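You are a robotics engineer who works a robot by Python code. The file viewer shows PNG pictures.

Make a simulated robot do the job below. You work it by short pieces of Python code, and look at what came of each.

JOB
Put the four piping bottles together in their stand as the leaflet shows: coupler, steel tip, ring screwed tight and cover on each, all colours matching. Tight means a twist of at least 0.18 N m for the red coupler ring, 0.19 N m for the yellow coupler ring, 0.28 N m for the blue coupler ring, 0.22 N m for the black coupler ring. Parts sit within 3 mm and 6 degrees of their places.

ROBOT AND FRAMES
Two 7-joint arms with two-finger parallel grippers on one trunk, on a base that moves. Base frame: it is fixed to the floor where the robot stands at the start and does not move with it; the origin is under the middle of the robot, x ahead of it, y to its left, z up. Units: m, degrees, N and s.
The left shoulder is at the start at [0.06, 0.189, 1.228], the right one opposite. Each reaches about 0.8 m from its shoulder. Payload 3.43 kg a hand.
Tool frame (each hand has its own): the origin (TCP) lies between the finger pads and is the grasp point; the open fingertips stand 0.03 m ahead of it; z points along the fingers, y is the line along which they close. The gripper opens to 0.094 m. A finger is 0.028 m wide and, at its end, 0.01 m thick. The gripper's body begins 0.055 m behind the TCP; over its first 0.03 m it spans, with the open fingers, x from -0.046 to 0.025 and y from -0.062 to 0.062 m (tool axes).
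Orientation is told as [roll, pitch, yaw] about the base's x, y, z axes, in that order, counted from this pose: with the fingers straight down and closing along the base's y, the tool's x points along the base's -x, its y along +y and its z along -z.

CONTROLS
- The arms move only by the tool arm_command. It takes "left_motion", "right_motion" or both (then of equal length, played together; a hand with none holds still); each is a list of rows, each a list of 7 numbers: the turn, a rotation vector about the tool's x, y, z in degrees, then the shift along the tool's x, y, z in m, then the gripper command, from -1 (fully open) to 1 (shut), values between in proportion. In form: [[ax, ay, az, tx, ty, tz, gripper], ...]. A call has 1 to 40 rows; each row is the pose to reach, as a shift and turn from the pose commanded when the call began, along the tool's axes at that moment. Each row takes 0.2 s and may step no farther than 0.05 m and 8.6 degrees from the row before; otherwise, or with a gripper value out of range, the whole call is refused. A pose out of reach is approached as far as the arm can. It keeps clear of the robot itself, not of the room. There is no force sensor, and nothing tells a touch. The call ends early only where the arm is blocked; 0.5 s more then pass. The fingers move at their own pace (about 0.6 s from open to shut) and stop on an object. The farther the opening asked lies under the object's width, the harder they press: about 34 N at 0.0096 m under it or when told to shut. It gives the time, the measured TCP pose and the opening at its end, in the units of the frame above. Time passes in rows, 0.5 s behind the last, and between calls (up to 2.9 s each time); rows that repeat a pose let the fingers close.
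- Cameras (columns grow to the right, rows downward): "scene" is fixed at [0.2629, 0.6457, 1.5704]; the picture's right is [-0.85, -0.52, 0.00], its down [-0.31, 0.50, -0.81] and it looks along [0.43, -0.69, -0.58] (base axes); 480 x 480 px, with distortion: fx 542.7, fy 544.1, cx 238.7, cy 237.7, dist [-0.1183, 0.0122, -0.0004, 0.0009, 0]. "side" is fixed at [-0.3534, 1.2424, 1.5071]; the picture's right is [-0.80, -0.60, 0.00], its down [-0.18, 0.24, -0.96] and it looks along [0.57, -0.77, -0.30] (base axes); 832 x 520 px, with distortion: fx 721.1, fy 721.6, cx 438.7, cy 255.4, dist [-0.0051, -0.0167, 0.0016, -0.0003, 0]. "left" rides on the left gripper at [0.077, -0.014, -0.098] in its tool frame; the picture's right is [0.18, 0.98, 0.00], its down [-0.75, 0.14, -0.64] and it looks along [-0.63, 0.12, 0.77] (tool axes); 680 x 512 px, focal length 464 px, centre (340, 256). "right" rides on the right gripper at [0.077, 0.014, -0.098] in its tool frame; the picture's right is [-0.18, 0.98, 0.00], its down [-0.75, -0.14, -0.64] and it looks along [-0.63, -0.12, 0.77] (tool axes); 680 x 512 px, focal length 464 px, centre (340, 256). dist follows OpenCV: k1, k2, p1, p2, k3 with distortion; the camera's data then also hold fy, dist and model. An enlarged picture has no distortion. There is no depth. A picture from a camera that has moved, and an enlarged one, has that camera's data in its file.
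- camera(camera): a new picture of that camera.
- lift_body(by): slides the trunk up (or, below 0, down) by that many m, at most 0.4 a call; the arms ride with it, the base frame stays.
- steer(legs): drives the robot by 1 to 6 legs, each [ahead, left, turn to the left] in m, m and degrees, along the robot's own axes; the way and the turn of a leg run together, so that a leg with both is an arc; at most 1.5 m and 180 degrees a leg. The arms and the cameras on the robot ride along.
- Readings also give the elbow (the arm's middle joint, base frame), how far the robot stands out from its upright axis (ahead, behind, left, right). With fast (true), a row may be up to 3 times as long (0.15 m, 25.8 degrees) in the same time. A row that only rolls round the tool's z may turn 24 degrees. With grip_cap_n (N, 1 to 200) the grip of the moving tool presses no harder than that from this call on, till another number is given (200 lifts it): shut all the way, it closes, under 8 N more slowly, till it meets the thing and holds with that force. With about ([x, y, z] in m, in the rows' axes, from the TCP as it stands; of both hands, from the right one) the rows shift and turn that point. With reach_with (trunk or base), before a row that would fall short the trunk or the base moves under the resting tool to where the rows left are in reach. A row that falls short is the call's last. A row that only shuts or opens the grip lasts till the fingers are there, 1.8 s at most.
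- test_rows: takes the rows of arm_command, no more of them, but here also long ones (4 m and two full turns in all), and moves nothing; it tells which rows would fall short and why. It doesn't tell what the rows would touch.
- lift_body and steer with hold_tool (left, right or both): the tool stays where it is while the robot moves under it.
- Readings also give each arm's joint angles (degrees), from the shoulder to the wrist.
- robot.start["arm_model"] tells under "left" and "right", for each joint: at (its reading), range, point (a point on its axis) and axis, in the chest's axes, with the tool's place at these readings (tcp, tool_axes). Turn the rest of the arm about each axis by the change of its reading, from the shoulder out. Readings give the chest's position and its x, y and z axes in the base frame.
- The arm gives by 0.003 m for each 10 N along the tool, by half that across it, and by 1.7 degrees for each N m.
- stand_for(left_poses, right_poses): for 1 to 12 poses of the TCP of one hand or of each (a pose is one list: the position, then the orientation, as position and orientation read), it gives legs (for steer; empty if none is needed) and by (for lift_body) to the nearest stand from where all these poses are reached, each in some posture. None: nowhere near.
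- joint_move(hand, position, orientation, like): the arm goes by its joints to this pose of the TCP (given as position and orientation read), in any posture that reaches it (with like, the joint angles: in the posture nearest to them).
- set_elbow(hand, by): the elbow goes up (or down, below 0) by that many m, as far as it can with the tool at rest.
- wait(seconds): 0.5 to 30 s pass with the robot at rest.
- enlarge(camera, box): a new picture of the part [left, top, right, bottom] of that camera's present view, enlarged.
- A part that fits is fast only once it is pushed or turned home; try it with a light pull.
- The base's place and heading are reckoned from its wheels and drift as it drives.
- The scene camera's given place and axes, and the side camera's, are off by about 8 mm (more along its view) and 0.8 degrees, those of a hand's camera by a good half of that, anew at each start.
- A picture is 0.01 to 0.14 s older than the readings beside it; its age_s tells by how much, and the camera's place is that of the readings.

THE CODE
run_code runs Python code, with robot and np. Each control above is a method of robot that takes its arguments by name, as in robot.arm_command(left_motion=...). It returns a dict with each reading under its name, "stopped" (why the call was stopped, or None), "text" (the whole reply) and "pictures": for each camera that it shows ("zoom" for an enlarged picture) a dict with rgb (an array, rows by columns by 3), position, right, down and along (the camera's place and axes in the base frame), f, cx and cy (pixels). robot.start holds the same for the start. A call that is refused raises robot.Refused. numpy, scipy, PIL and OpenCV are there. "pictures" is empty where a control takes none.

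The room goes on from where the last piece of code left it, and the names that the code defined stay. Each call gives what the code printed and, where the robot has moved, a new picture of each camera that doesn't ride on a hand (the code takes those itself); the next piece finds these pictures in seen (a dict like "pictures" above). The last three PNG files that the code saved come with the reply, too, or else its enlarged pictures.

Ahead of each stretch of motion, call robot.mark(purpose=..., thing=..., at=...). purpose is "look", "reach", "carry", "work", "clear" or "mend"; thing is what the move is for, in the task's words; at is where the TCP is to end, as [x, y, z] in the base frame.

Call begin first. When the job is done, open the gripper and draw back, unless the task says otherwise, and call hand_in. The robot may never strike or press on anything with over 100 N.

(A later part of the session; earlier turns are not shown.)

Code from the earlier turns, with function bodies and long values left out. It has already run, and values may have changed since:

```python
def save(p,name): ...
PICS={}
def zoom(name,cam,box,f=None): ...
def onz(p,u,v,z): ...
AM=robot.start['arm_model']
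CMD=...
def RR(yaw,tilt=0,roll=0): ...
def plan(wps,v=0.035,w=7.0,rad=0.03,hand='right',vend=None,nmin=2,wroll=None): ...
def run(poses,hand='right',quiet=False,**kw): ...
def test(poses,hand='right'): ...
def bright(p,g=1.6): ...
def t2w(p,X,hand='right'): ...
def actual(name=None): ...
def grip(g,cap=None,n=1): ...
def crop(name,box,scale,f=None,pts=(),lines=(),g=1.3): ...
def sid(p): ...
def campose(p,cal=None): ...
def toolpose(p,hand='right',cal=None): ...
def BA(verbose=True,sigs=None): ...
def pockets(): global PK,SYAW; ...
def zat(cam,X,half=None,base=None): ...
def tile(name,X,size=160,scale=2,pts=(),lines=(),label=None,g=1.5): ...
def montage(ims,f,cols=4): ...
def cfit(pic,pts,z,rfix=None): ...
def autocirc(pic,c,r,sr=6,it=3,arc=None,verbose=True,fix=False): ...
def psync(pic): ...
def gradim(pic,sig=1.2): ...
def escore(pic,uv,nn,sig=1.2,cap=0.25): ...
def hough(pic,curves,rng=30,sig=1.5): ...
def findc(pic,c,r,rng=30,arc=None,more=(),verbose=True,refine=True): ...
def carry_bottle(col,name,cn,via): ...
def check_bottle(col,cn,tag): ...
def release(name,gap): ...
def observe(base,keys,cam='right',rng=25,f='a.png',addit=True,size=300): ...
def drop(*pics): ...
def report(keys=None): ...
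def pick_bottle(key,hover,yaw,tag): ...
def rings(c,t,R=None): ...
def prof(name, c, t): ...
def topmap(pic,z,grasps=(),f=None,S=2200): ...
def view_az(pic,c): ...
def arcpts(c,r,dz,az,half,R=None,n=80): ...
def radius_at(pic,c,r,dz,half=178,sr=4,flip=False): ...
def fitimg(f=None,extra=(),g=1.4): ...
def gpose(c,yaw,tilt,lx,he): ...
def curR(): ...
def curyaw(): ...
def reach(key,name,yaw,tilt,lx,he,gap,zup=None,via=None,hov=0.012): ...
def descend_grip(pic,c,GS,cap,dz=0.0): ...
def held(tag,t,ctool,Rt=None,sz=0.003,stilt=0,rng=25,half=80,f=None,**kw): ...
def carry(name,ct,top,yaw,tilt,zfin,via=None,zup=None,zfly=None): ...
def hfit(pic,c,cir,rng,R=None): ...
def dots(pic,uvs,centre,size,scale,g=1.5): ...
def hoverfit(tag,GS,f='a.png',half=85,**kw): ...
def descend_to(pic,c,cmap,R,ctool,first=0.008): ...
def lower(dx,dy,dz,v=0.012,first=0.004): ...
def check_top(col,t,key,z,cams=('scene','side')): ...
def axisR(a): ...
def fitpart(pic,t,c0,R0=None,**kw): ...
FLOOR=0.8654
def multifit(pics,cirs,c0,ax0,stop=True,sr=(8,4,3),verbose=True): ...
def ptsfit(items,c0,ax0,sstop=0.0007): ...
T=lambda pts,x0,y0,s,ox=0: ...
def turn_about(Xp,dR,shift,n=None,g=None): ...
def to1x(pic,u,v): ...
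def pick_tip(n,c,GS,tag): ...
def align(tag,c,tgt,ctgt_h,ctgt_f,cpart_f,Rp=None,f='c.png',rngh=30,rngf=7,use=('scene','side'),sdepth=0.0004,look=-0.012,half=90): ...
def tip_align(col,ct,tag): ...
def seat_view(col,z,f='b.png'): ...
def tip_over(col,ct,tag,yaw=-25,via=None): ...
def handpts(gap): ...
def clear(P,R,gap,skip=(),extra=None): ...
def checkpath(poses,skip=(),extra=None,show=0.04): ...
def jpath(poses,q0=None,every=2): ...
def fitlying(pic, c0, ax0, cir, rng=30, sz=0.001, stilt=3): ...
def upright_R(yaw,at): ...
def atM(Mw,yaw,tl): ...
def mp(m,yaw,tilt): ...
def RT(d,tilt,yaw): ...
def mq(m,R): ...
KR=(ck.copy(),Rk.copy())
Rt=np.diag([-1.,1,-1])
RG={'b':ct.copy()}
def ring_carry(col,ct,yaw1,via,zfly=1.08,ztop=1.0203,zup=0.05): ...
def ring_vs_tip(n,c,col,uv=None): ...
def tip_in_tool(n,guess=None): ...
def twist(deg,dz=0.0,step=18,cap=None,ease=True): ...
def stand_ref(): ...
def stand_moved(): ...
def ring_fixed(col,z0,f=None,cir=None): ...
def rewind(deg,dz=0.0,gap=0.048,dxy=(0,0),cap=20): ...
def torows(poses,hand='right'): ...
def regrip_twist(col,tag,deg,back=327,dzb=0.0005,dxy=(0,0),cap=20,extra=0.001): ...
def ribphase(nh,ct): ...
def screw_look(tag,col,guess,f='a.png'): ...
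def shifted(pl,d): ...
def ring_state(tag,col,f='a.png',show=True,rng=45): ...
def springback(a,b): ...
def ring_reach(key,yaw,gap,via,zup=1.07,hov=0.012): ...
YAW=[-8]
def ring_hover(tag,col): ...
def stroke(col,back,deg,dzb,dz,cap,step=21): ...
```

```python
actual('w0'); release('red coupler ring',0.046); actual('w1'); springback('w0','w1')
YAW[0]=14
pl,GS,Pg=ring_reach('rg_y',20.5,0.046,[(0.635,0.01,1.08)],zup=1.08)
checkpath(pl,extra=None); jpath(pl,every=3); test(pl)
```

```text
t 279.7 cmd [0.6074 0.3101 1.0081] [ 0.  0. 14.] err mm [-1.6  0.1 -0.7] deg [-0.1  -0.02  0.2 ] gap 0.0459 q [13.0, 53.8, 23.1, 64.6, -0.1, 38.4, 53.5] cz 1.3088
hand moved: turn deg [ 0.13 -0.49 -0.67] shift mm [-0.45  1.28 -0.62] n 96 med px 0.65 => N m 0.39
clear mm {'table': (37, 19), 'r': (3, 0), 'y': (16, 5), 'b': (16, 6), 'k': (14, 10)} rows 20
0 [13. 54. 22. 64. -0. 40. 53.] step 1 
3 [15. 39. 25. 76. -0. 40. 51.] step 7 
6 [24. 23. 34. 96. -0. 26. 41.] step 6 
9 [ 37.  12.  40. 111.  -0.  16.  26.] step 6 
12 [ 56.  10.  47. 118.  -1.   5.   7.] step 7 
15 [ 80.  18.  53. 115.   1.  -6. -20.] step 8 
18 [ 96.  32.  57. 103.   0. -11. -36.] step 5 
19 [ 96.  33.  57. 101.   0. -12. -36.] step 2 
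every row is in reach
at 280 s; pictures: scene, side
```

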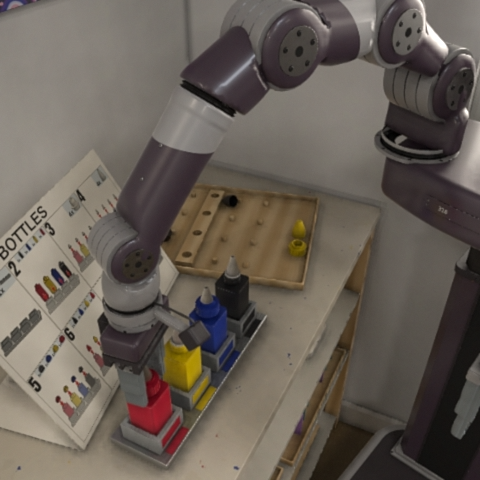

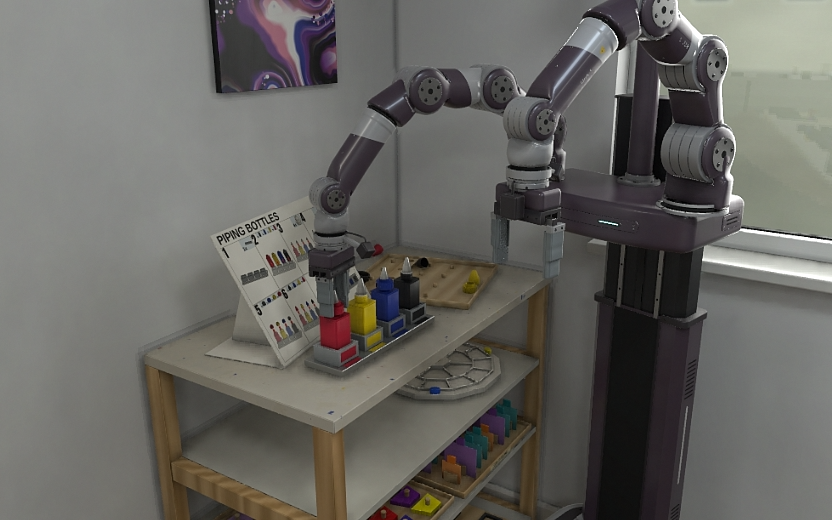

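```python
robot.mark(purpose='reach',thing='yellow coupler ring',at=[float(v) for v in Pg])
run(pl); YAW[0]=20.5
n,c=hoverfit('v28',GS)
save(bright(PICS['v28'],1.4),'b.png')
ring_fixed('r',0.9965,'c.png');
```

```text
t 284.2 cmd [ 0.6364 -0.2024  0.9288] [ 0.   0.  20.5] err mm [-0.3 -0.9 -1.4] deg [0.12 0.26 0.1 ] gap 0.0459 q [96.9, 35.5, 53.5, 103.8, -0.2, -12.7, -36.8] cz 1.3081
z275 rg [ 0.6364 -0.2009  0.8869] d mm [0.04 1.51 0.05] tilt [-0. -0.] med px 0.29 inl 0.87
scene ring z 0.9964 tip z 1.0212  tip over ring 24.79
side ring z 0.9966 tip z 1.0212  tip over ring 24.53
tri ring [0.6077 0.3096 0.9968] tip [0.6079 0.3094 1.0212]
at 284 s; pictures: scene, side, a.png, b.png, c.png
```

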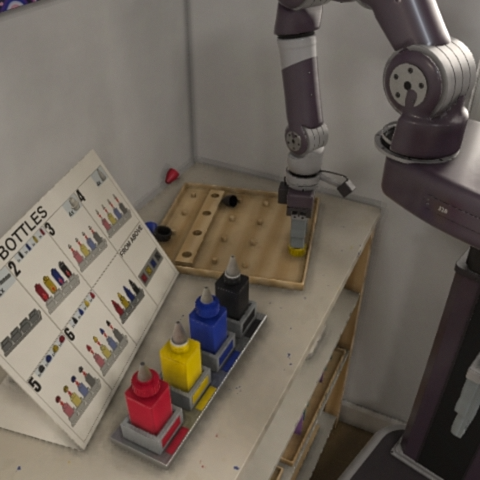

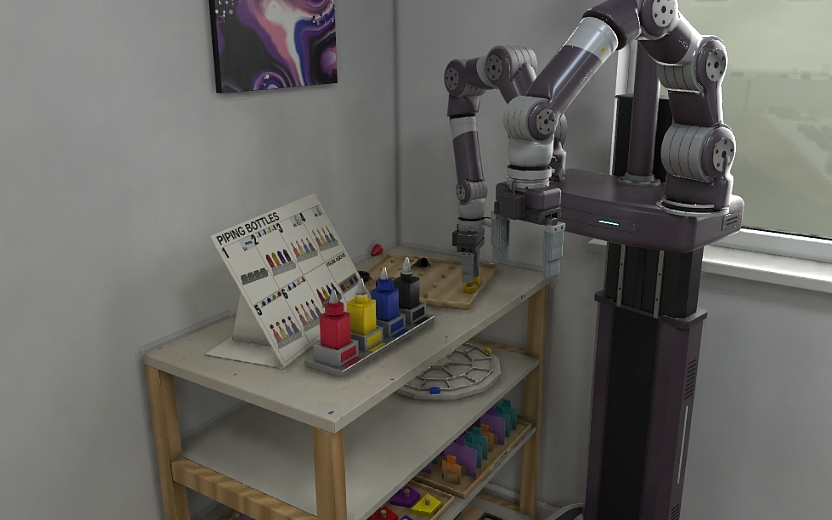

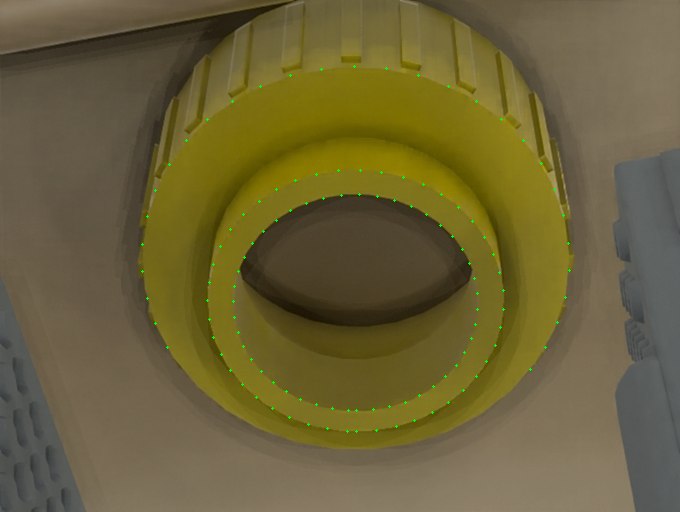

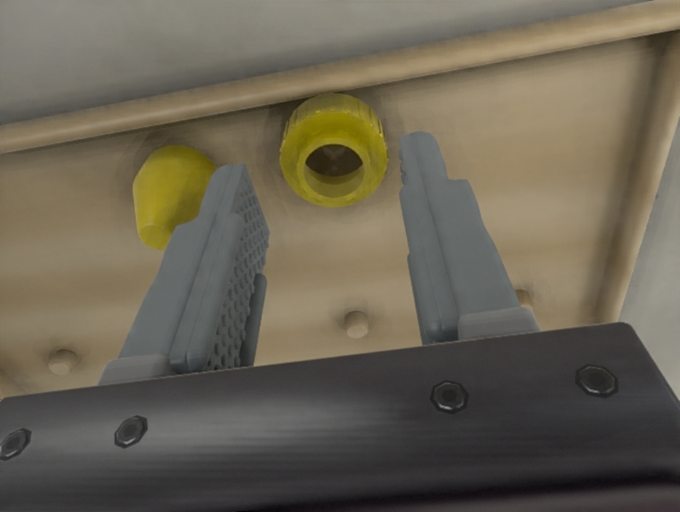

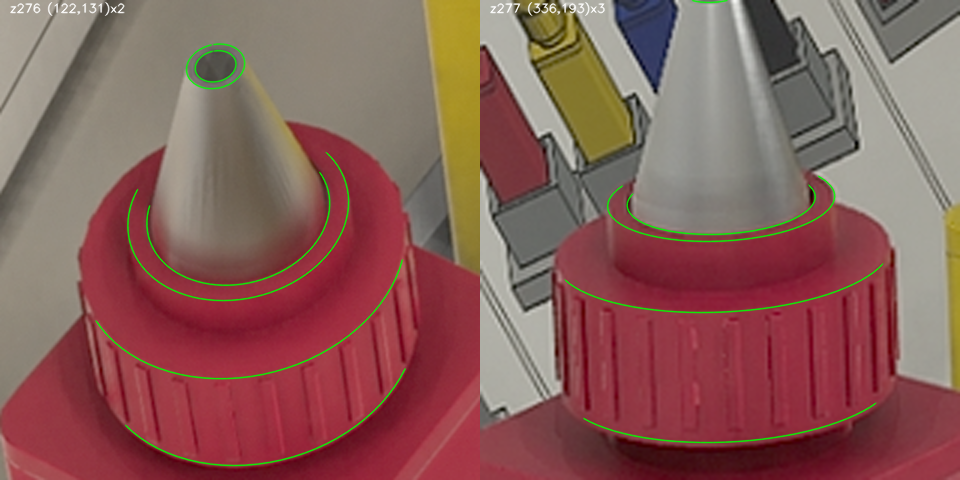

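```python
descend_grip(n,c,GS,14)
grip(1.0,14)
n,c,ct=held('v29','rg',[0,0,0.014],Rt,stilt=2,f='c.png'); RG['y']=ct.copy()
pl,Pt=ring_carry('y',ct,125,[(0.632,-0.04,1.075),(0.62,0.14,1.085)],zfly=1.085,zup=0.07)
checkpath(pl,extra=[[0,0,0.035]],skip='y'); txt=robot.test_rows(right_motion=torows(pl))['text']; print(txt)
if 'every row' in txt and abs(ct[0])<0.003 and 0.012<ct[2]<0.016:
    robot.mark(purpose='carry',thing='yellow coupler ring',at=[float(Pt[0]),float(Pt[1]),float(Pt[2]-0.016)])
    run(pl); YAW[0]=125
    d=ring_hover('v30','y')
```

```text
move mm [ -0.31   1.45 -27.53]
t 285.8 cmd [ 0.6364 -0.2024  0.9009] [ 0.   0.  20.5] err mm [-1.   0.8 -0.1] deg [0.02 0.22 0.1 ] gap 0.0459 q [96.4, 41.2, 54.5, 98.9, 0.0, -14.5, -36.4] cz 1.3081
t 287.0 cmd [ 0.6364 -0.2024  0.9009] [ 0.   0.  20.5] err mm [-1.1  1.2  0.2] deg [ 0.05  0.44 -0.  ] gap 0.0363 q [96.1, 41.2, 54.4, 98.9, 0.5, -14.1, -36.7] cz 1.3081
z278 rg [ 0.6362 -0.2005  0.8867] d mm [-0.09  0.01 -0.28] tilt [-0.2 -0.6] med px 0.51 inl 0.85
in tool mm [ 0.08  0.04 14.28]
clear mm {'table': (14, 0), 'b': (18, 13), 'k': (13, 11), 'trayparts': (0, 0)} rows 23
every row is in reach
t 292.5 cmd [0.6157 0.2237 1.0346] [  0.   0. 125.] err mm [-2.1 -0.2  1. ] deg [0.13 0.34 0.1 ] gap 0.0363 q [18.7, 38.3, 27.7, 86.8, 0.6, 27.2, -63.9] cz 1.3081
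z279 rg [0.6149 0.2248 1.0207] d mm [ 0.01 -0.03  0.  ] tilt [0.4 0. ] med px 0.29 inl 0.85
in tool mm [ 0.11  0.05 14.28]
z279 tp [0.6156 0.2239 1.0213] d mm [ 0.65 -0.89  0.02] tilt [0. 0.] med px 1.0 inl 0.5
ring-tip mm [-0.65  0.89 -0.65] in tool [-1.1   0.02  0.65]
at 293 s; pictures: scene, side, c.png, a.png, b.png
```

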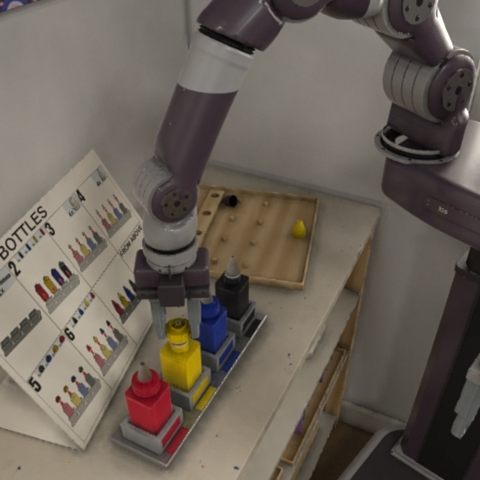

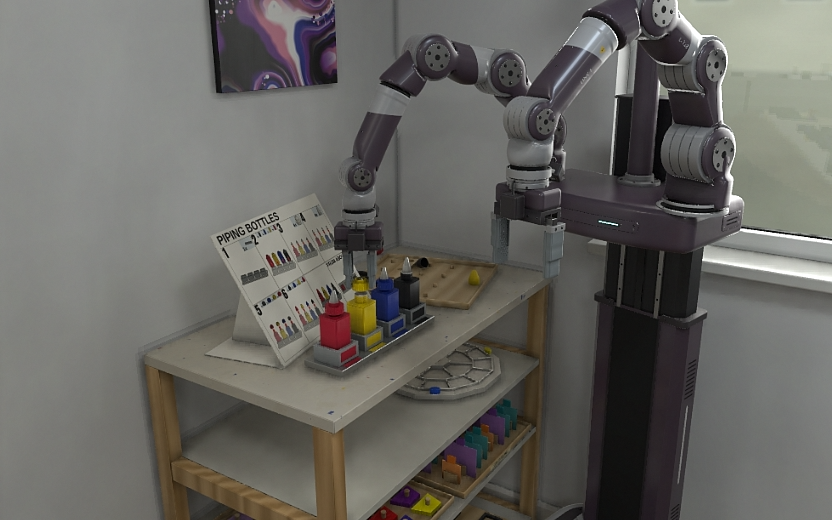

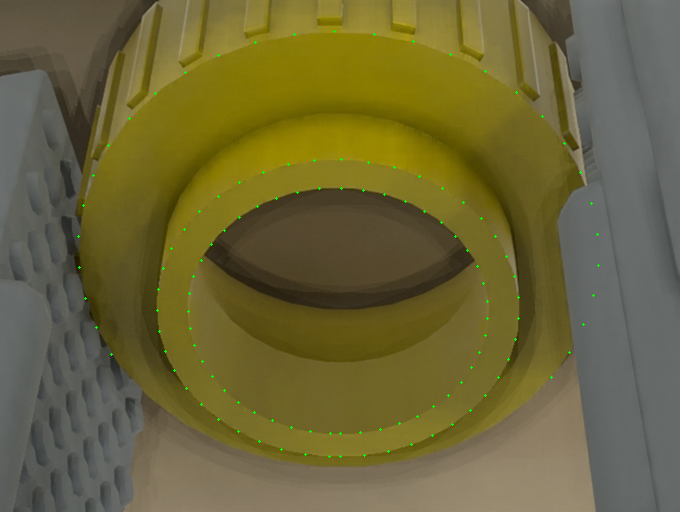

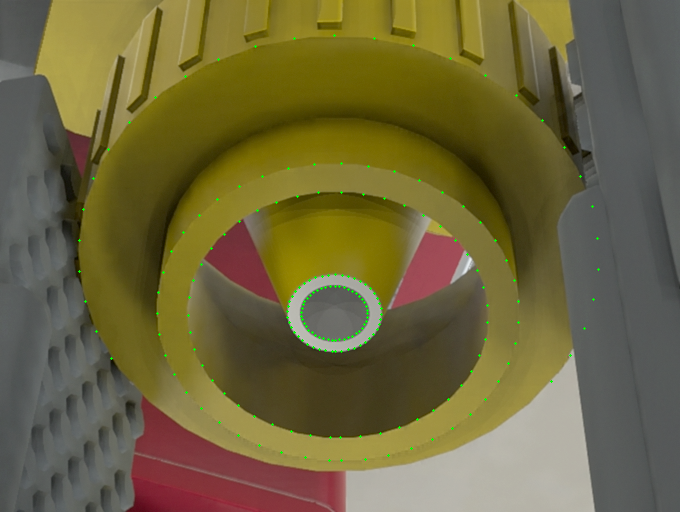

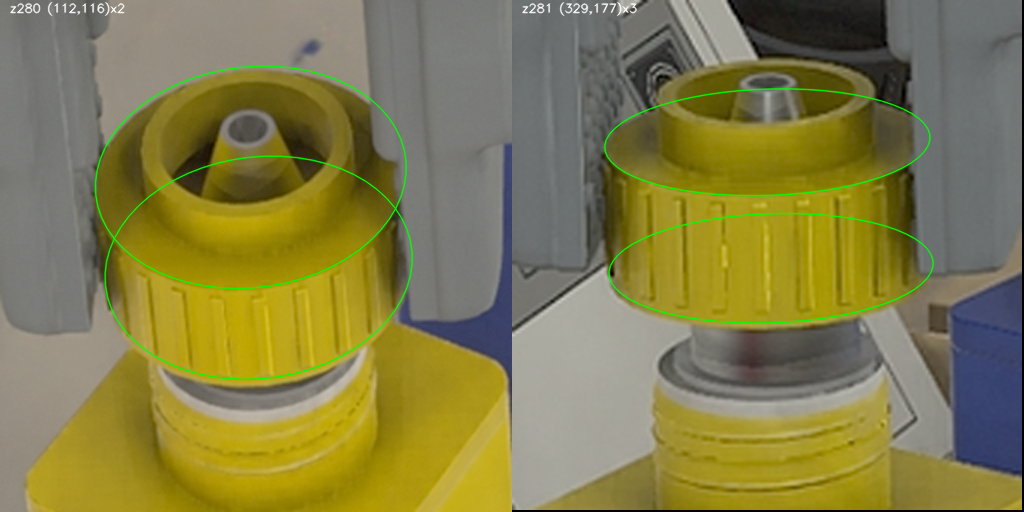

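```python
lower(0.00095,-0.0002,0.0178,v=0.007,first=0.003)
n,c,ct,cur=ring_state('v31','y'); X=tip_in_tool(n,ct[2]-0.016); over=(ct[2]-X[2])*1000; print('tip over ring',over.round(2),'tip in tool',(X*1000).round(2))
fitimg('c.png',extra=cur); nh=zat('right',t2w('v31',ct+[0.012,0,0.012]),80,'v31'); print(ribphase(nh,ct))
if 14.0<over<18 and abs(X[1])<0.0013:
    P=CMD['right'][0]; RG['cur']=ct.copy(); RG['y']=ct.copy()
    robot.mark(purpose='work',thing='yellow coupler ring',at=[float(P[0]),float(P[1]),float(P[2]-0.009)])
    run(twist(230,dz=0.0018,step=21))
    X=screw_look('v32','y',ct[2]-0.018)
```

```text
t 294.0 cmd [0.6167 0.2235 1.0168] [  0.   0. 125.] err mm [0.3 0.6 4. ] deg [0.19 0.25 0.1 ] gap 0.0363 q [19.0, 40.6, 28.2, 85.4, 0.5, 25.7, -64.1] cz 1.3086
z282 rg [0.6168 0.2247 1.0052] d mm [-0.06  0.08 -0.07] tilt [ 0.4 -0.1] med px 0.3 inl 0.93
ring in tool [ 0.01  0.05 14.34] axis [ 0.004  0.005 -1.   ]
tip over ring 15.04 tip in tool [ 0.11 -0.76 -0.69]
(-4.8, 0.32)
t 296.9 cmd [0.6166 0.2235 1.015 ] [   0.    0. -105.] err mm [-1.3 -0.4  3.4] deg [0.03 0.1  0.4 ] gap 0.0363 q [18.9, 40.6, 28.9, 84.7, 0.3, 25.7, 166.0] cz 1.3085
z284 rg [0.6169 0.2251 1.0026] d mm [0.01 0.07 0.09] tilt [-0.1  0.3] med px 0.28 inl 0.91
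ring in tool [ 0.08  0.03 14.26] axis [ 0.003  0.004 -1.   ]
tip in tool [ 0.08  0.66 -3.47] tip over ring 17.73
stand corner shift px (about 4 px a mm): [('scene', 0, 0, 1.0), ('side', 0, 0, 1.0)]
rib phase (-5.1, 0.27)
at 297 s; pictures: scene, side, c.png, a.png, b.png
```

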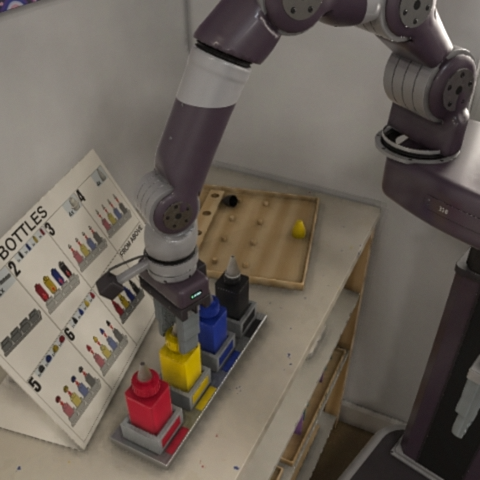

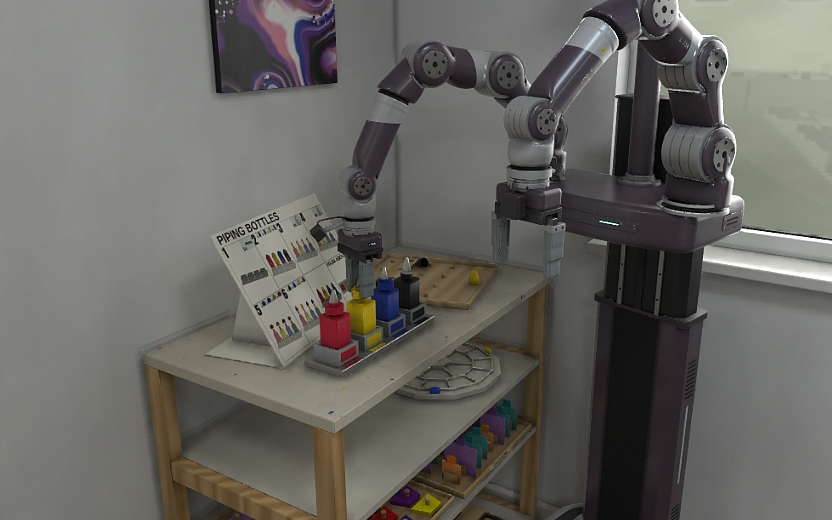

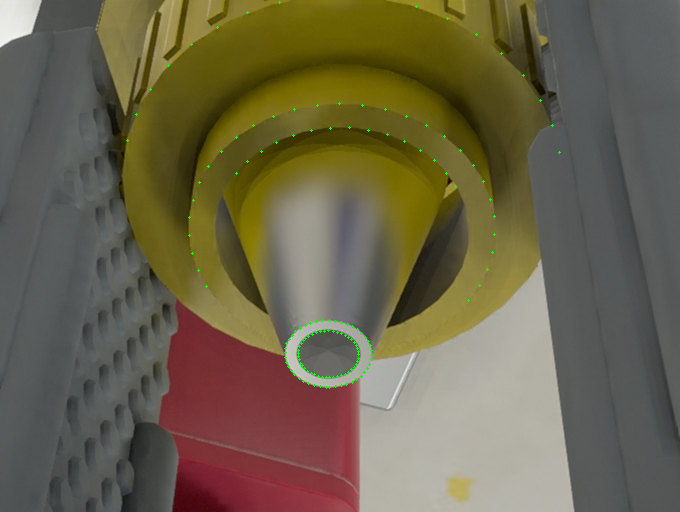

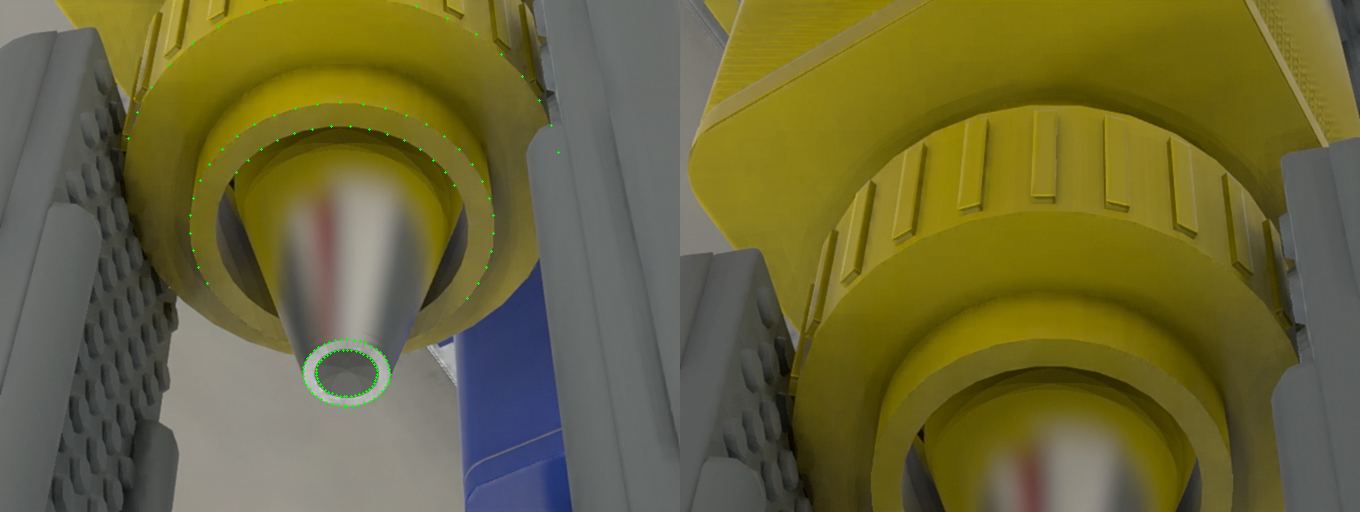

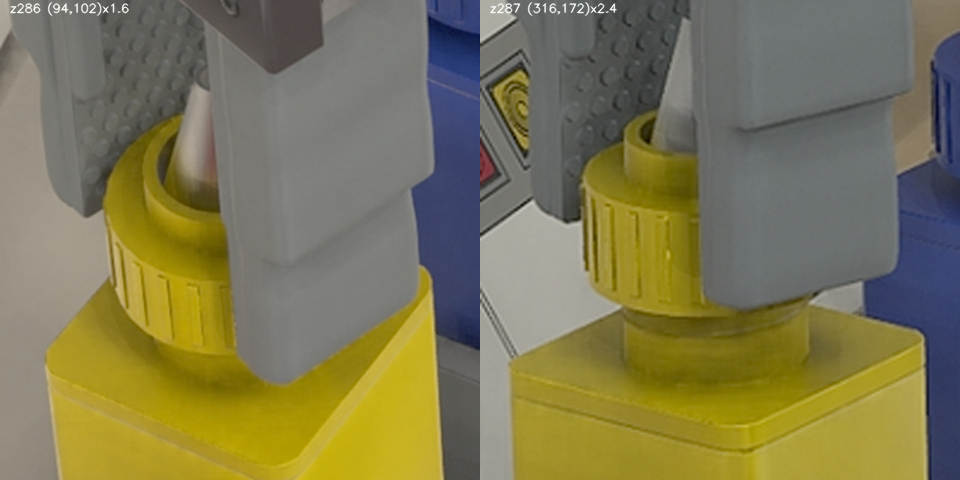

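```python
stroke('y',332,332,0.0022,0.0035,14)
RG['y'][2]=0.013
X=screw_look('v33','y',-0.0075)
n,c,ct,cur=ring_state('v33b','y'); RG['y']=ct.copy(); RG['cur']=ct*[0.5,0.5,1]
if 19.3<(ct[2]-X[2])*1000<22 and abs(ct[0])<0.002 and ct[2]>0.0115:
    stroke('y',332,332,0.0008,0.0033,14)
    X=screw_look('v34','y',ct[2]-0.0235)
```

```text
t 306.3 cmd [0.6166 0.2235 1.0137] [   0.    0. -105.] err mm [-1.4  0.1  1. ] deg [0.17 0.26 0.  ] gap 0.0367 q [18.9, 39.8, 31.0, 83.5, 0.5, 25.6, 166.1] cz 1.3078
z288 rg [0.6166 0.2243 1.0022] d mm [ 0.18  0.53 -0.59] tilt [-0.1  0.2] med px 0.26 inl 0.89
ring in tool [ 0.55  0.04 13.59] axis [ 0.002  0.003 -1.   ]
tip in tool [ 0.55  0.14 -6.78] tip over ring 20.37
stand corner shift px (about 4 px a mm): [('scene', 0, 0, 1.0), ('side', 0, 0, 1.0)]
rib phase (-3.8, 0.24)
z292 rg [0.6165 0.2243 1.0022] d mm [ 0.18  0.52 -0.6 ] tilt [-0.   0.2] med px 0.29 inl 0.9
ring in tool [ 0.54  0.04 13.6 ] axis [ 0.002  0.003 -1.   ]
t 315.5 cmd [0.6167 0.2238 1.0112] [   0.    0. -105.] err mm [-1.3  0.4  0.8] deg [-0.29  0.08 -0.1 ] gap 0.0367 q [18.8, 40.0, 32.0, 82.0, 0.0, 26.0, 166.8] cz 1.3078
z293 rg [0.6169 0.2252 0.9996] d mm [0.22 0.55 0.32] tilt [-0.   0.4] med px 0.29 inl 0.92
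ring in tool [ 0.59  0.06 13.29] axis [ 0.002  0.006 -1.   ]
tip in tool [  0.59   0.78 -10.08] tip over ring 23.36
stand corner shift px (about 4 px a mm): [('scene', 0, 0, 1.0), ('side', 0, 0, 1.0)]
rib phase (-2.7, 0.29)
at 315 s; pictures: scene, side, a.png, b.png
```

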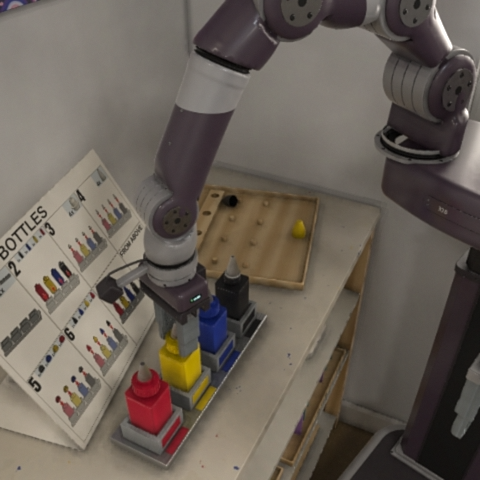

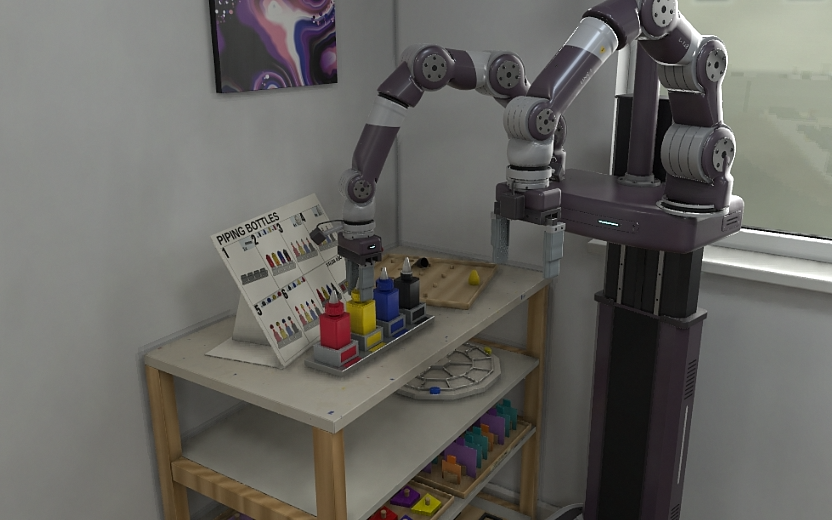

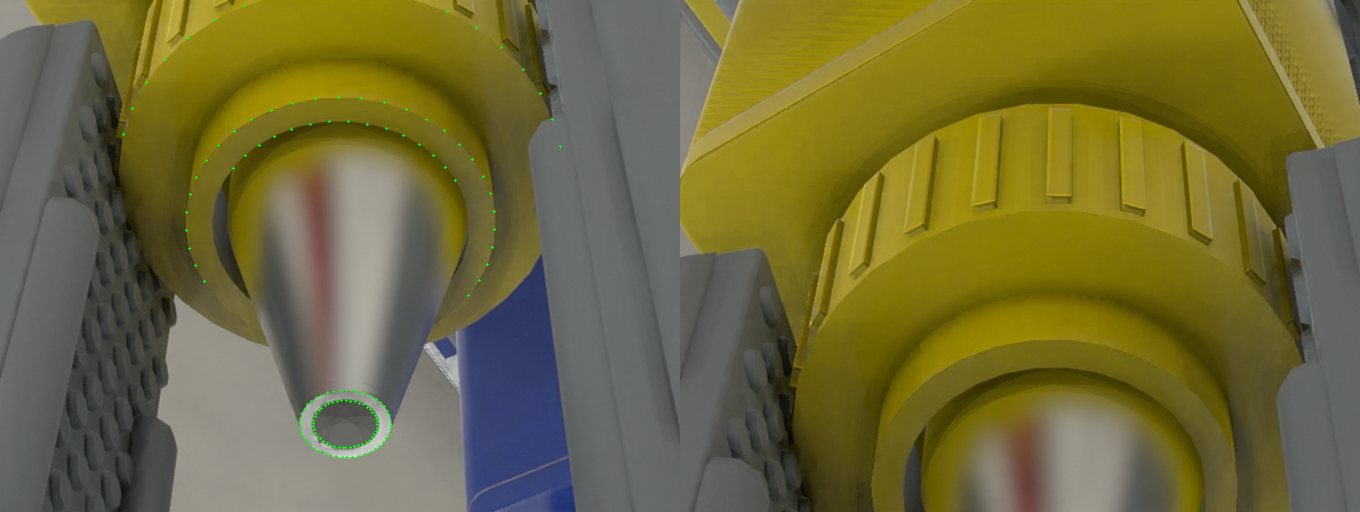

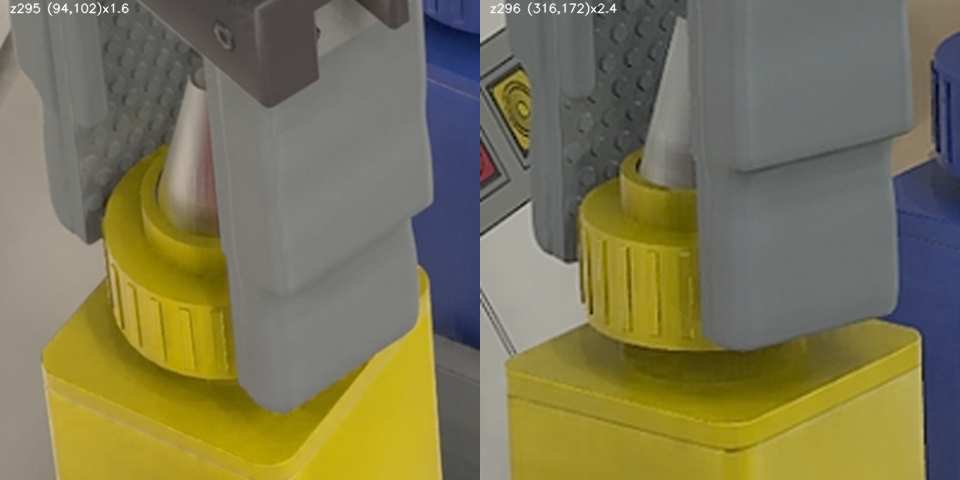

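```python
RG['y']=np.array([0.0003,0,0.0133]); RG['cur']=np.array([0.0003,0,0])
stroke('y',330,247,0.0003,0.0026,14,step=18)
X=screw_look('v35','y',-0.012)
```

```text
t 324.3 cmd [0.6168 0.2241 1.0089] [  0.   0. -22.] err mm [-2.2  0.   0. ] deg [-0.04  0.45  0.4 ] gap 0.0363 q [18.9, 40.0, 32.7, 81.3, 0.8, 26.1, 82.6] cz 1.3077
z297 rg [0.6166 0.2256 0.9971] d mm [ 0.88 -0.38  0.36] tilt [-0.1 -0.3] med px 0.29 inl 0.97
ring in tool [-0.96 -0.03 12.94] axis [ 0.006 -0.    -1.   ]
tip in tool [ -0.96  -0.22 -11.73] tip over ring 24.67
stand corner shift px (about 4 px a mm): [('scene', 0, 0, 1.0), ('side', 0, 0, 1.0)]
rib phase (-5.7, 0.3)
at 324 s; pictures: scene, side, a.png, b.png
```

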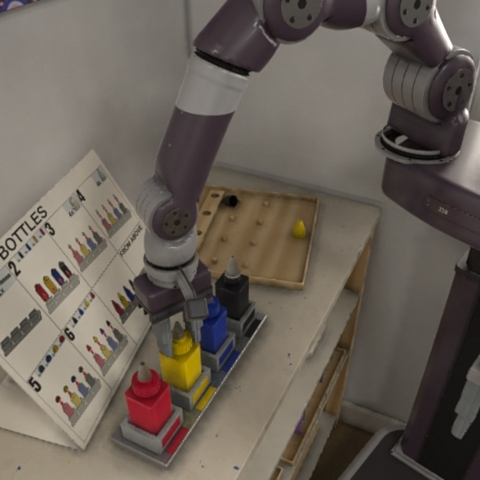

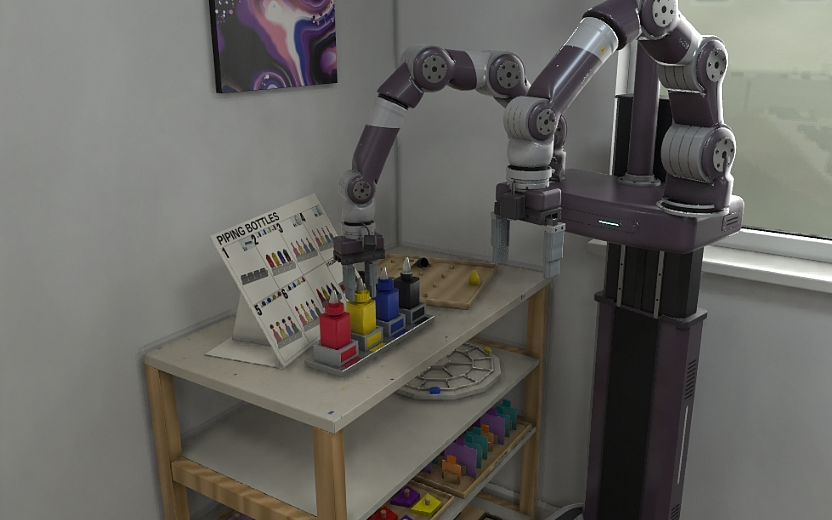

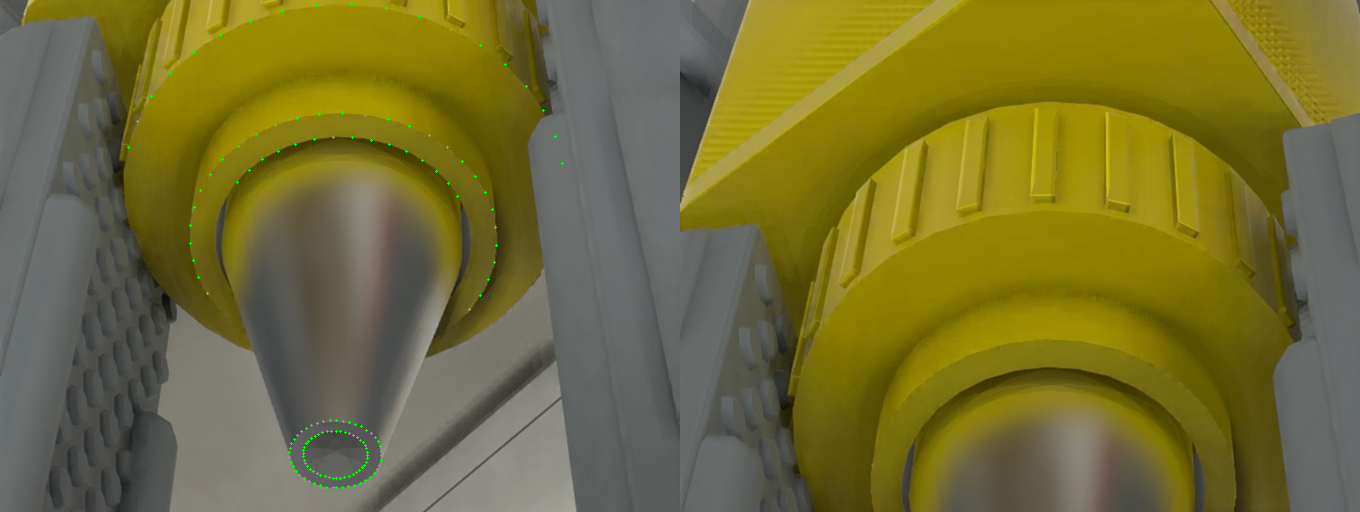

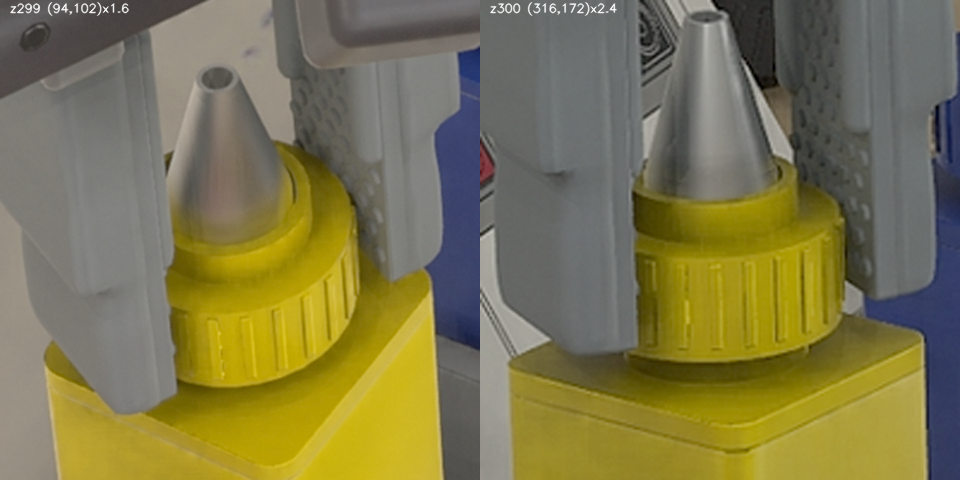

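```python
RG['y']=np.array([-0.00096,0,0.0129]); RG['cur']=RG['y'].copy()
run(twist(22,dz=0.0001,step=11))
X=screw_look('v36','y',-0.012)
```

```text
t 325.4 cmd [0.617  0.2244 1.0088] [  0.   0. -44.] err mm [-2.2 -0.1  0.1] deg [0.07 0.21 0.9 ] gap 0.0369 q [18.8, 40.0, 32.7, 81.3, 0.4, 25.9, 104.6] cz 1.3078
z301 rg [0.6155 0.2262 0.9972] d mm [-0.56  0.47  0.05] tilt [-0.1 -0.1] med px 0.27 inl 0.87
ring in tool [-0.23 -0.04 12.85] axis [ 0.002  0.    -1.   ]
tip in tool [ -0.23  -0.07 -11.9 ] tip over ring 24.76
stand corner shift px (about 4 px a mm): [('scene', 0, 0, 1.0), ('side', 0, 0, 1.0)]
rib phase (5.1, 0.28)
at 325 s; pictures: scene, side, a.png, b.png
```

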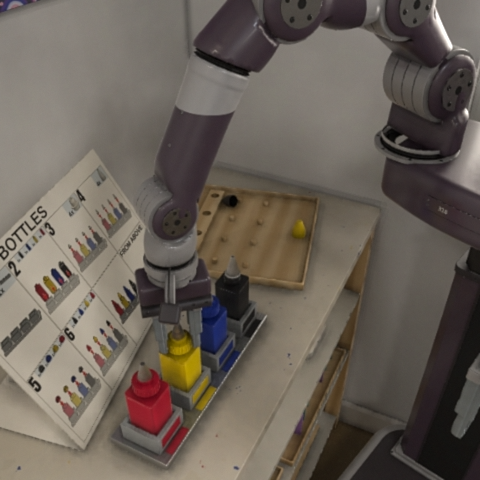

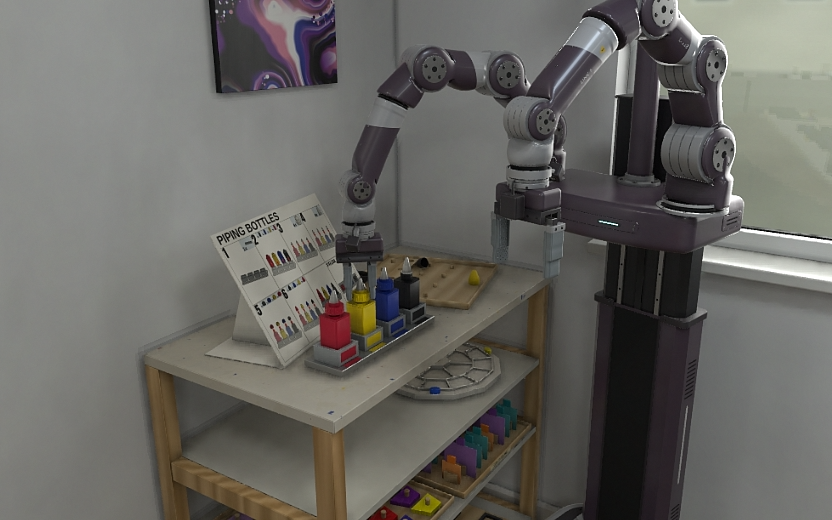

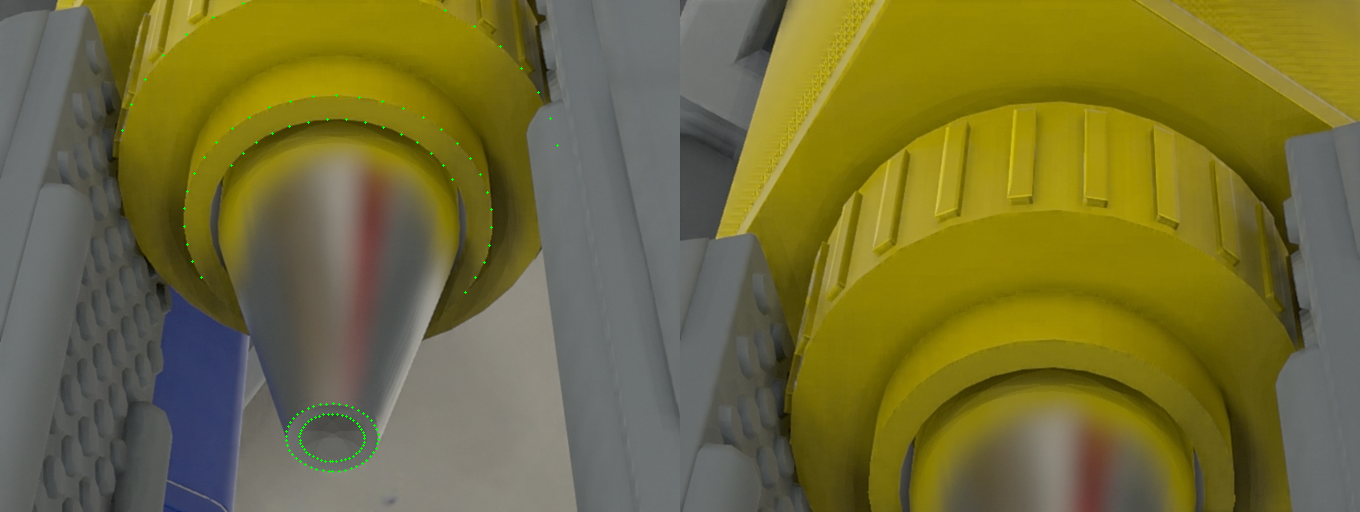

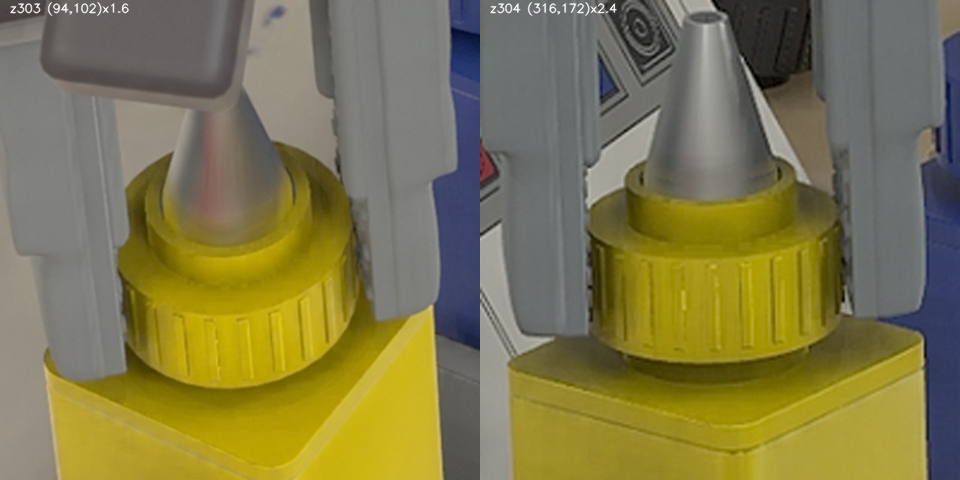

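```python
actual('w0'); release('yellow coupler ring',0.046); actual('w1'); springback('w0','w1'); YAW[0]=-44
ck,Rk=KR; Cb=ck-Rk[:,2]*0.01365; st=np.array([-1.72,-1.38,-0.46])/1000
pg=onz('kr1',77,142,0.8734-st[2])+st; print('peg by ring',pg,(pg-Cb)*1000)
a=T([(492,274)],40,37,1.5)[0]; print(onz('z178',*a,0.8734)); a=T([(1110,305)],264,105,2,600)[0]; print(onz('z179',*a,0.8734))
for uv in [(410,113),(293,150),(197,182),(113,207),(58,58),(182,2)]: print('peg',onz('v1',*uv,0.8734-st[2])+st)
for uv in [(383,43),(250,93),(140,134),(47,169)]: print('hole',onz('v1',*uv,0.8746-st[2])+st)
for uv in [(0,345),(170,302),(480,205),(630,168)]: print('rim top',onz('kr1',*uv,0.877-st[2])+st)
for uv in [(487,133),(104,240)]: print('corner',onz('v1',*uv,0.877-st[2])+st)
print('Cb',Cb)
zoom('tr1','scene',[150,165,330,345]); save(bright(PICS['tr1'],1.4),'a.png')
```

```text
t 326.1 cmd [0.617  0.2244 1.0088] [  0.   0. -44.] err mm [-1.  -0.2  1. ] deg [-0.07  0.21  0.2 ] gap 0.0457 q [18.8, 40.1, 32.6, 81.2, 0.4, 26.0, 105.2] cz 1.3078
hand moved: turn deg [ 0.09  0.01 -1.75] shift mm [ 0.58  0.16 -0.12] n 151 med px 0.13 => N m 1.03
peg by ring [ 0.8985 -0.114   0.8734] [ -5.0486 -31.289   -7.2227]
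[ 0.8971 -0.1129  0.8734]
[ 0.8999 -0.1148  0.8734]
peg [ 0.869  -0.0392  0.8734]
peg [ 0.8963 -0.1148  0.8734]
peg [ 0.9245 -0.1884  0.8734]
peg [ 0.9494 -0.2618  0.8734]
peg [ 0.8168 -0.2279  0.8734]
peg [ 0.791  -0.1537  0.8734]
hole [ 0.8183 -0.0579  0.8746]
hole [ 0.8457 -0.1329  0.8746]
hole [ 0.8729 -0.2081  0.8746]
hole [ 0.9006 -0.2839  0.8746]
rim top [ 0.9356 -0.1296  0.877 ]
rim top [ 0.9279 -0.1047  0.877 ]
rim top [ 0.9109 -0.0621  0.877 ]
rim top [ 0.9051 -0.0427  0.877 ]
corner [0.8863 0.0113 0.877 ]
corner [ 0.9907 -0.2884  0.877 ]
Cb [ 0.9036 -0.0827  0.8806]
at 326 s; pictures: scene, side, a.png
```

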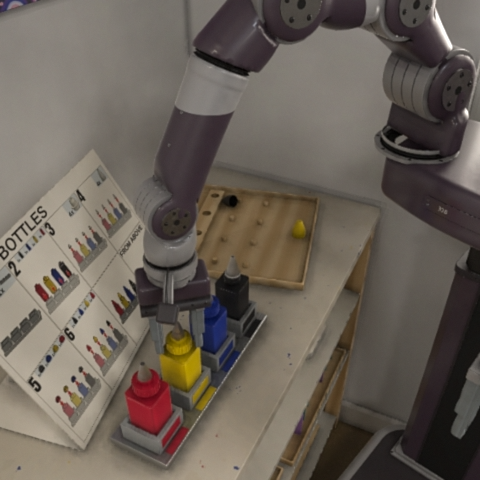

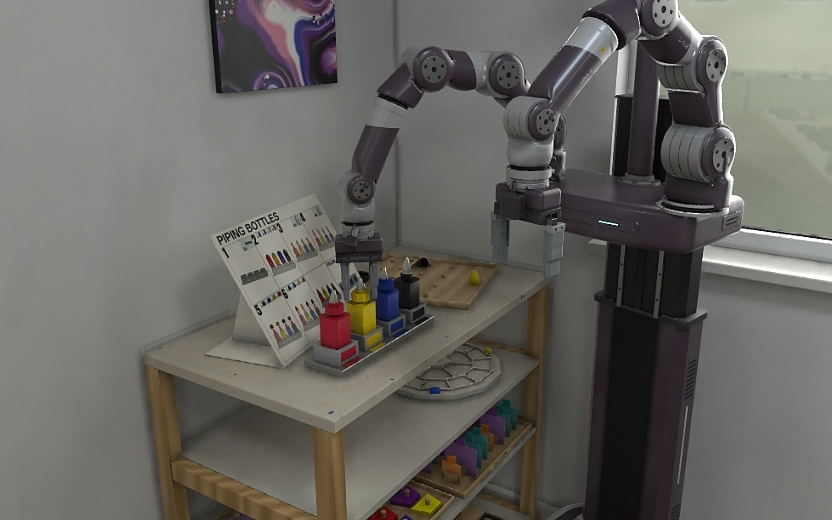

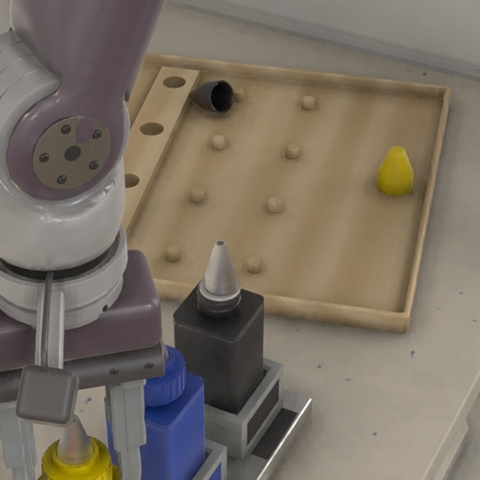

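```python
for uv in [(0,275),(170,228),(500,135),(630,97)]: X=onz('kr1',*uv,0.8654-st[2])+st; print('rim foot',X,((X-Cb)[:2]@[0.937,0.35]*1000).round(1))
def ppose(C,R,cx,cz): return np.array(C)-R@np.array([cx,0,0.0315-cz]),R
def lowpts(P,R,gap):
    Q,nf=handpts(gap); X=Q@R.T+P; i=np.argmin(X[:nf,2]); j=nf+np.argmin(X[nf:,2]); print('  finger low',X[i].round(4),'body low',X[j].round(4),Q[j].round(3),{k:round(v*1000) for k,v in clear(P,R,gap).items() if v<0.06})
H1=25; R1=RT(H1,45,H1); P1,_=ppose(Cb,R1,0.0035,0.004); lowpts(P1,R1,0.045)
SP=np.array([0.7466,-0.1267,FLOOR+0.019]); H2=20.5
R2=RT(H2,56,H2-180); P2,_=ppose(SP,R2,0.0035,0.004); lowpts(P2,R2,0.045)
R3=RT(H2,-20,H2-180); P3,_=ppose(SP,R3,-0.007,0.006); lowpts(P3,R3,0.045)
R4=RT(H2,58,H2-180); P4,_=ppose(SP-[0,0,0.0077],R4,-0.007,0.006); lowpts(P4,R4,0.045)
P=CMD['right'][0]; g=CMD['right'][2]
Ph1=P1-R1[:,2]*0.028+[0,0,0.006]
wps=[(np.r_[P[:2],1.08],RR(-38),None),((0.70,0.06,1.08),RR(-10),None),((0.80,-0.08,1.02),RT(12,20,15),None),(Ph1+[-0.01,-0.005,0.025],R1,None),(Ph1,R1,None)]
plA=plan(wps,v=0.038,w=8,rad=0.04); checkpath(plA); q=jpath(plA,every=3); test(plA)
seq=[(P1,R1,g),(P1+[-0.01,0,0.06],R1,g)]+[(P1+(P2-P1)*s+[0,0,0.07],RT(H1+(H2-H1)*s,45+11*s,H1+(H2-180-H1)*s),g) for s in (0.25,0.5,0.75,1)]+[(P2,R2,g)]
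seq+=[(*ppose(SP,RT(H2,t,H2-180),0,0.004),g) for t in (40,25,10,0,-10,-20)]+[(*ppose(SP,RT(H2,t,H2-180),0,0.004),g) for t in (0,20,40,58)]+[(*ppose(SP,RT(H2,t,H2-180),0,0.004),g) for t in (30,0)]
jpath(seq,q0=q,every=1); test(plA[::2]+[plA[-1]]+seq)
print(AM['right']['range'])
```

```text
rim foot [ 0.9344 -0.1298  0.8654] 12.5
rim foot [ 0.9261 -0.1045  0.8654] 13.5
rim foot [ 0.9106 -0.0586  0.8654] 15.0
rim foot [ 0.9046 -0.0416  0.8654] 15.3
  finger low [ 0.8899 -0.0643  0.8704] body low [ 0.7731 -0.144   0.8981] [ 0.093 -0.    -0.087] {'table': 10, 'leaflet': 53, 'trayparts': 0}
  finger low [ 0.7484 -0.15    0.8677] body low [ 0.6496 -0.1416  0.8895] [-0.046 -0.02  -0.055] {'table': 8, 'trayparts': 0}
  finger low [ 0.771  -0.1416  0.8716] body low [ 0.7837 -0.0616  0.9491] [ 0.025 -0.048 -0.055] {'table': 12, 'trayparts': 47}
  finger low [ 0.7558 -0.1473  0.8676] body low [ 0.6563 -0.1391  0.8863] [-0.046 -0.02  -0.055] {'table': 8, 'trayparts': 0}
clear mm {'table': (36, 17), 'r': (29, 0), 'y': (3, 0), 'b': (16, 4), 'k': (28, 6), 'trayparts': (22, 17)} rows 18
0 [ 19.  39.  32.  81.  -0.  27. 105.] step 1 
3 [24. 28. 32. 90. -0. 30. 89.] step 9 
6 [39. 21. 36. 99. -0. 25. 56.] step 11 
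9 [ 55.  19.  43. 100. -17.  10.  42.] step 10 
12 [ 72.  11.  71.  79. -32.  -3.  26.] step 11 
15 [ 84.  28.  81.  58. -36. -32.  11.] step 10 
17 [ 84.  39.  78.  50. -36. -34.  11.] step 3 
every row is in reach
0 [ 82.  48.  73.  44. -36. -33.  12.] step 10 
1 [ 82.  32.  77.  56. -37. -32.  13.] step 17 
2 [ 85.  28.  77.  67. -32. -41.  50.] step 38 
3 [ 88.  28.  78.  76. -29. -52.  89.] step 38 
4 [ 93.  29.  79.  83. -30. -63. 128.] step 39 
5 [101.  37.  75.  91. -34. -75. 164.] step 37 
6 [101.  55.  73.  76. -34. -75. 164.] step 19 
7 [ 92.  44.  68.  86. -24. -57. 168.] step 19 
8 [ 85.  40.  61.  90. -18. -35. 172.] step 22 
9 [ 80.  50.  36. 100. -12. -16. 172.] step 25 
10 [ 78.  54.  29.  97. -10.   0. 172.] step 16 
11 [ 76.  51.  39.  80.  -8.  20. 172.] step 20 
12 [ 74.  50.  53.  54.  -7.  42. 172.] step 25 
13 [ 78.  34.  68.  67.  -0.  12. 163.] step 30 
14 [ 83.  43.  52.  95. -16. -29. 172.] step 41 
15 [ 92.  48.  62.  91. -23. -59. 167.] step 30 
16 [101.  60.  68.  80. -35. -79. 162.] step 21 
17 [ 87.  44.  57.  94. -19. -45. 170.] step 35 
18 [ 78.  48.  40.  89.  -1.   3. 163.] step 48 
right hand would fall short: row 27, 28 (row 27: joint 3, 6 at its end (1 is at the shoulder); short by 0.006 m and 12.0 degrees; another posture of the arm reaches the last pose; with reach_with the robot looks for a place from which the rows are in reach)
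[[-129.0, 129.0], [-18.0, 155.0], [-26.0, 95.0], [2.0, 147.0], [-164.0, 164.0], [-115.0, 55.0], [-172.0, 172.0]]
at 326 s; pictures: scene, side
```

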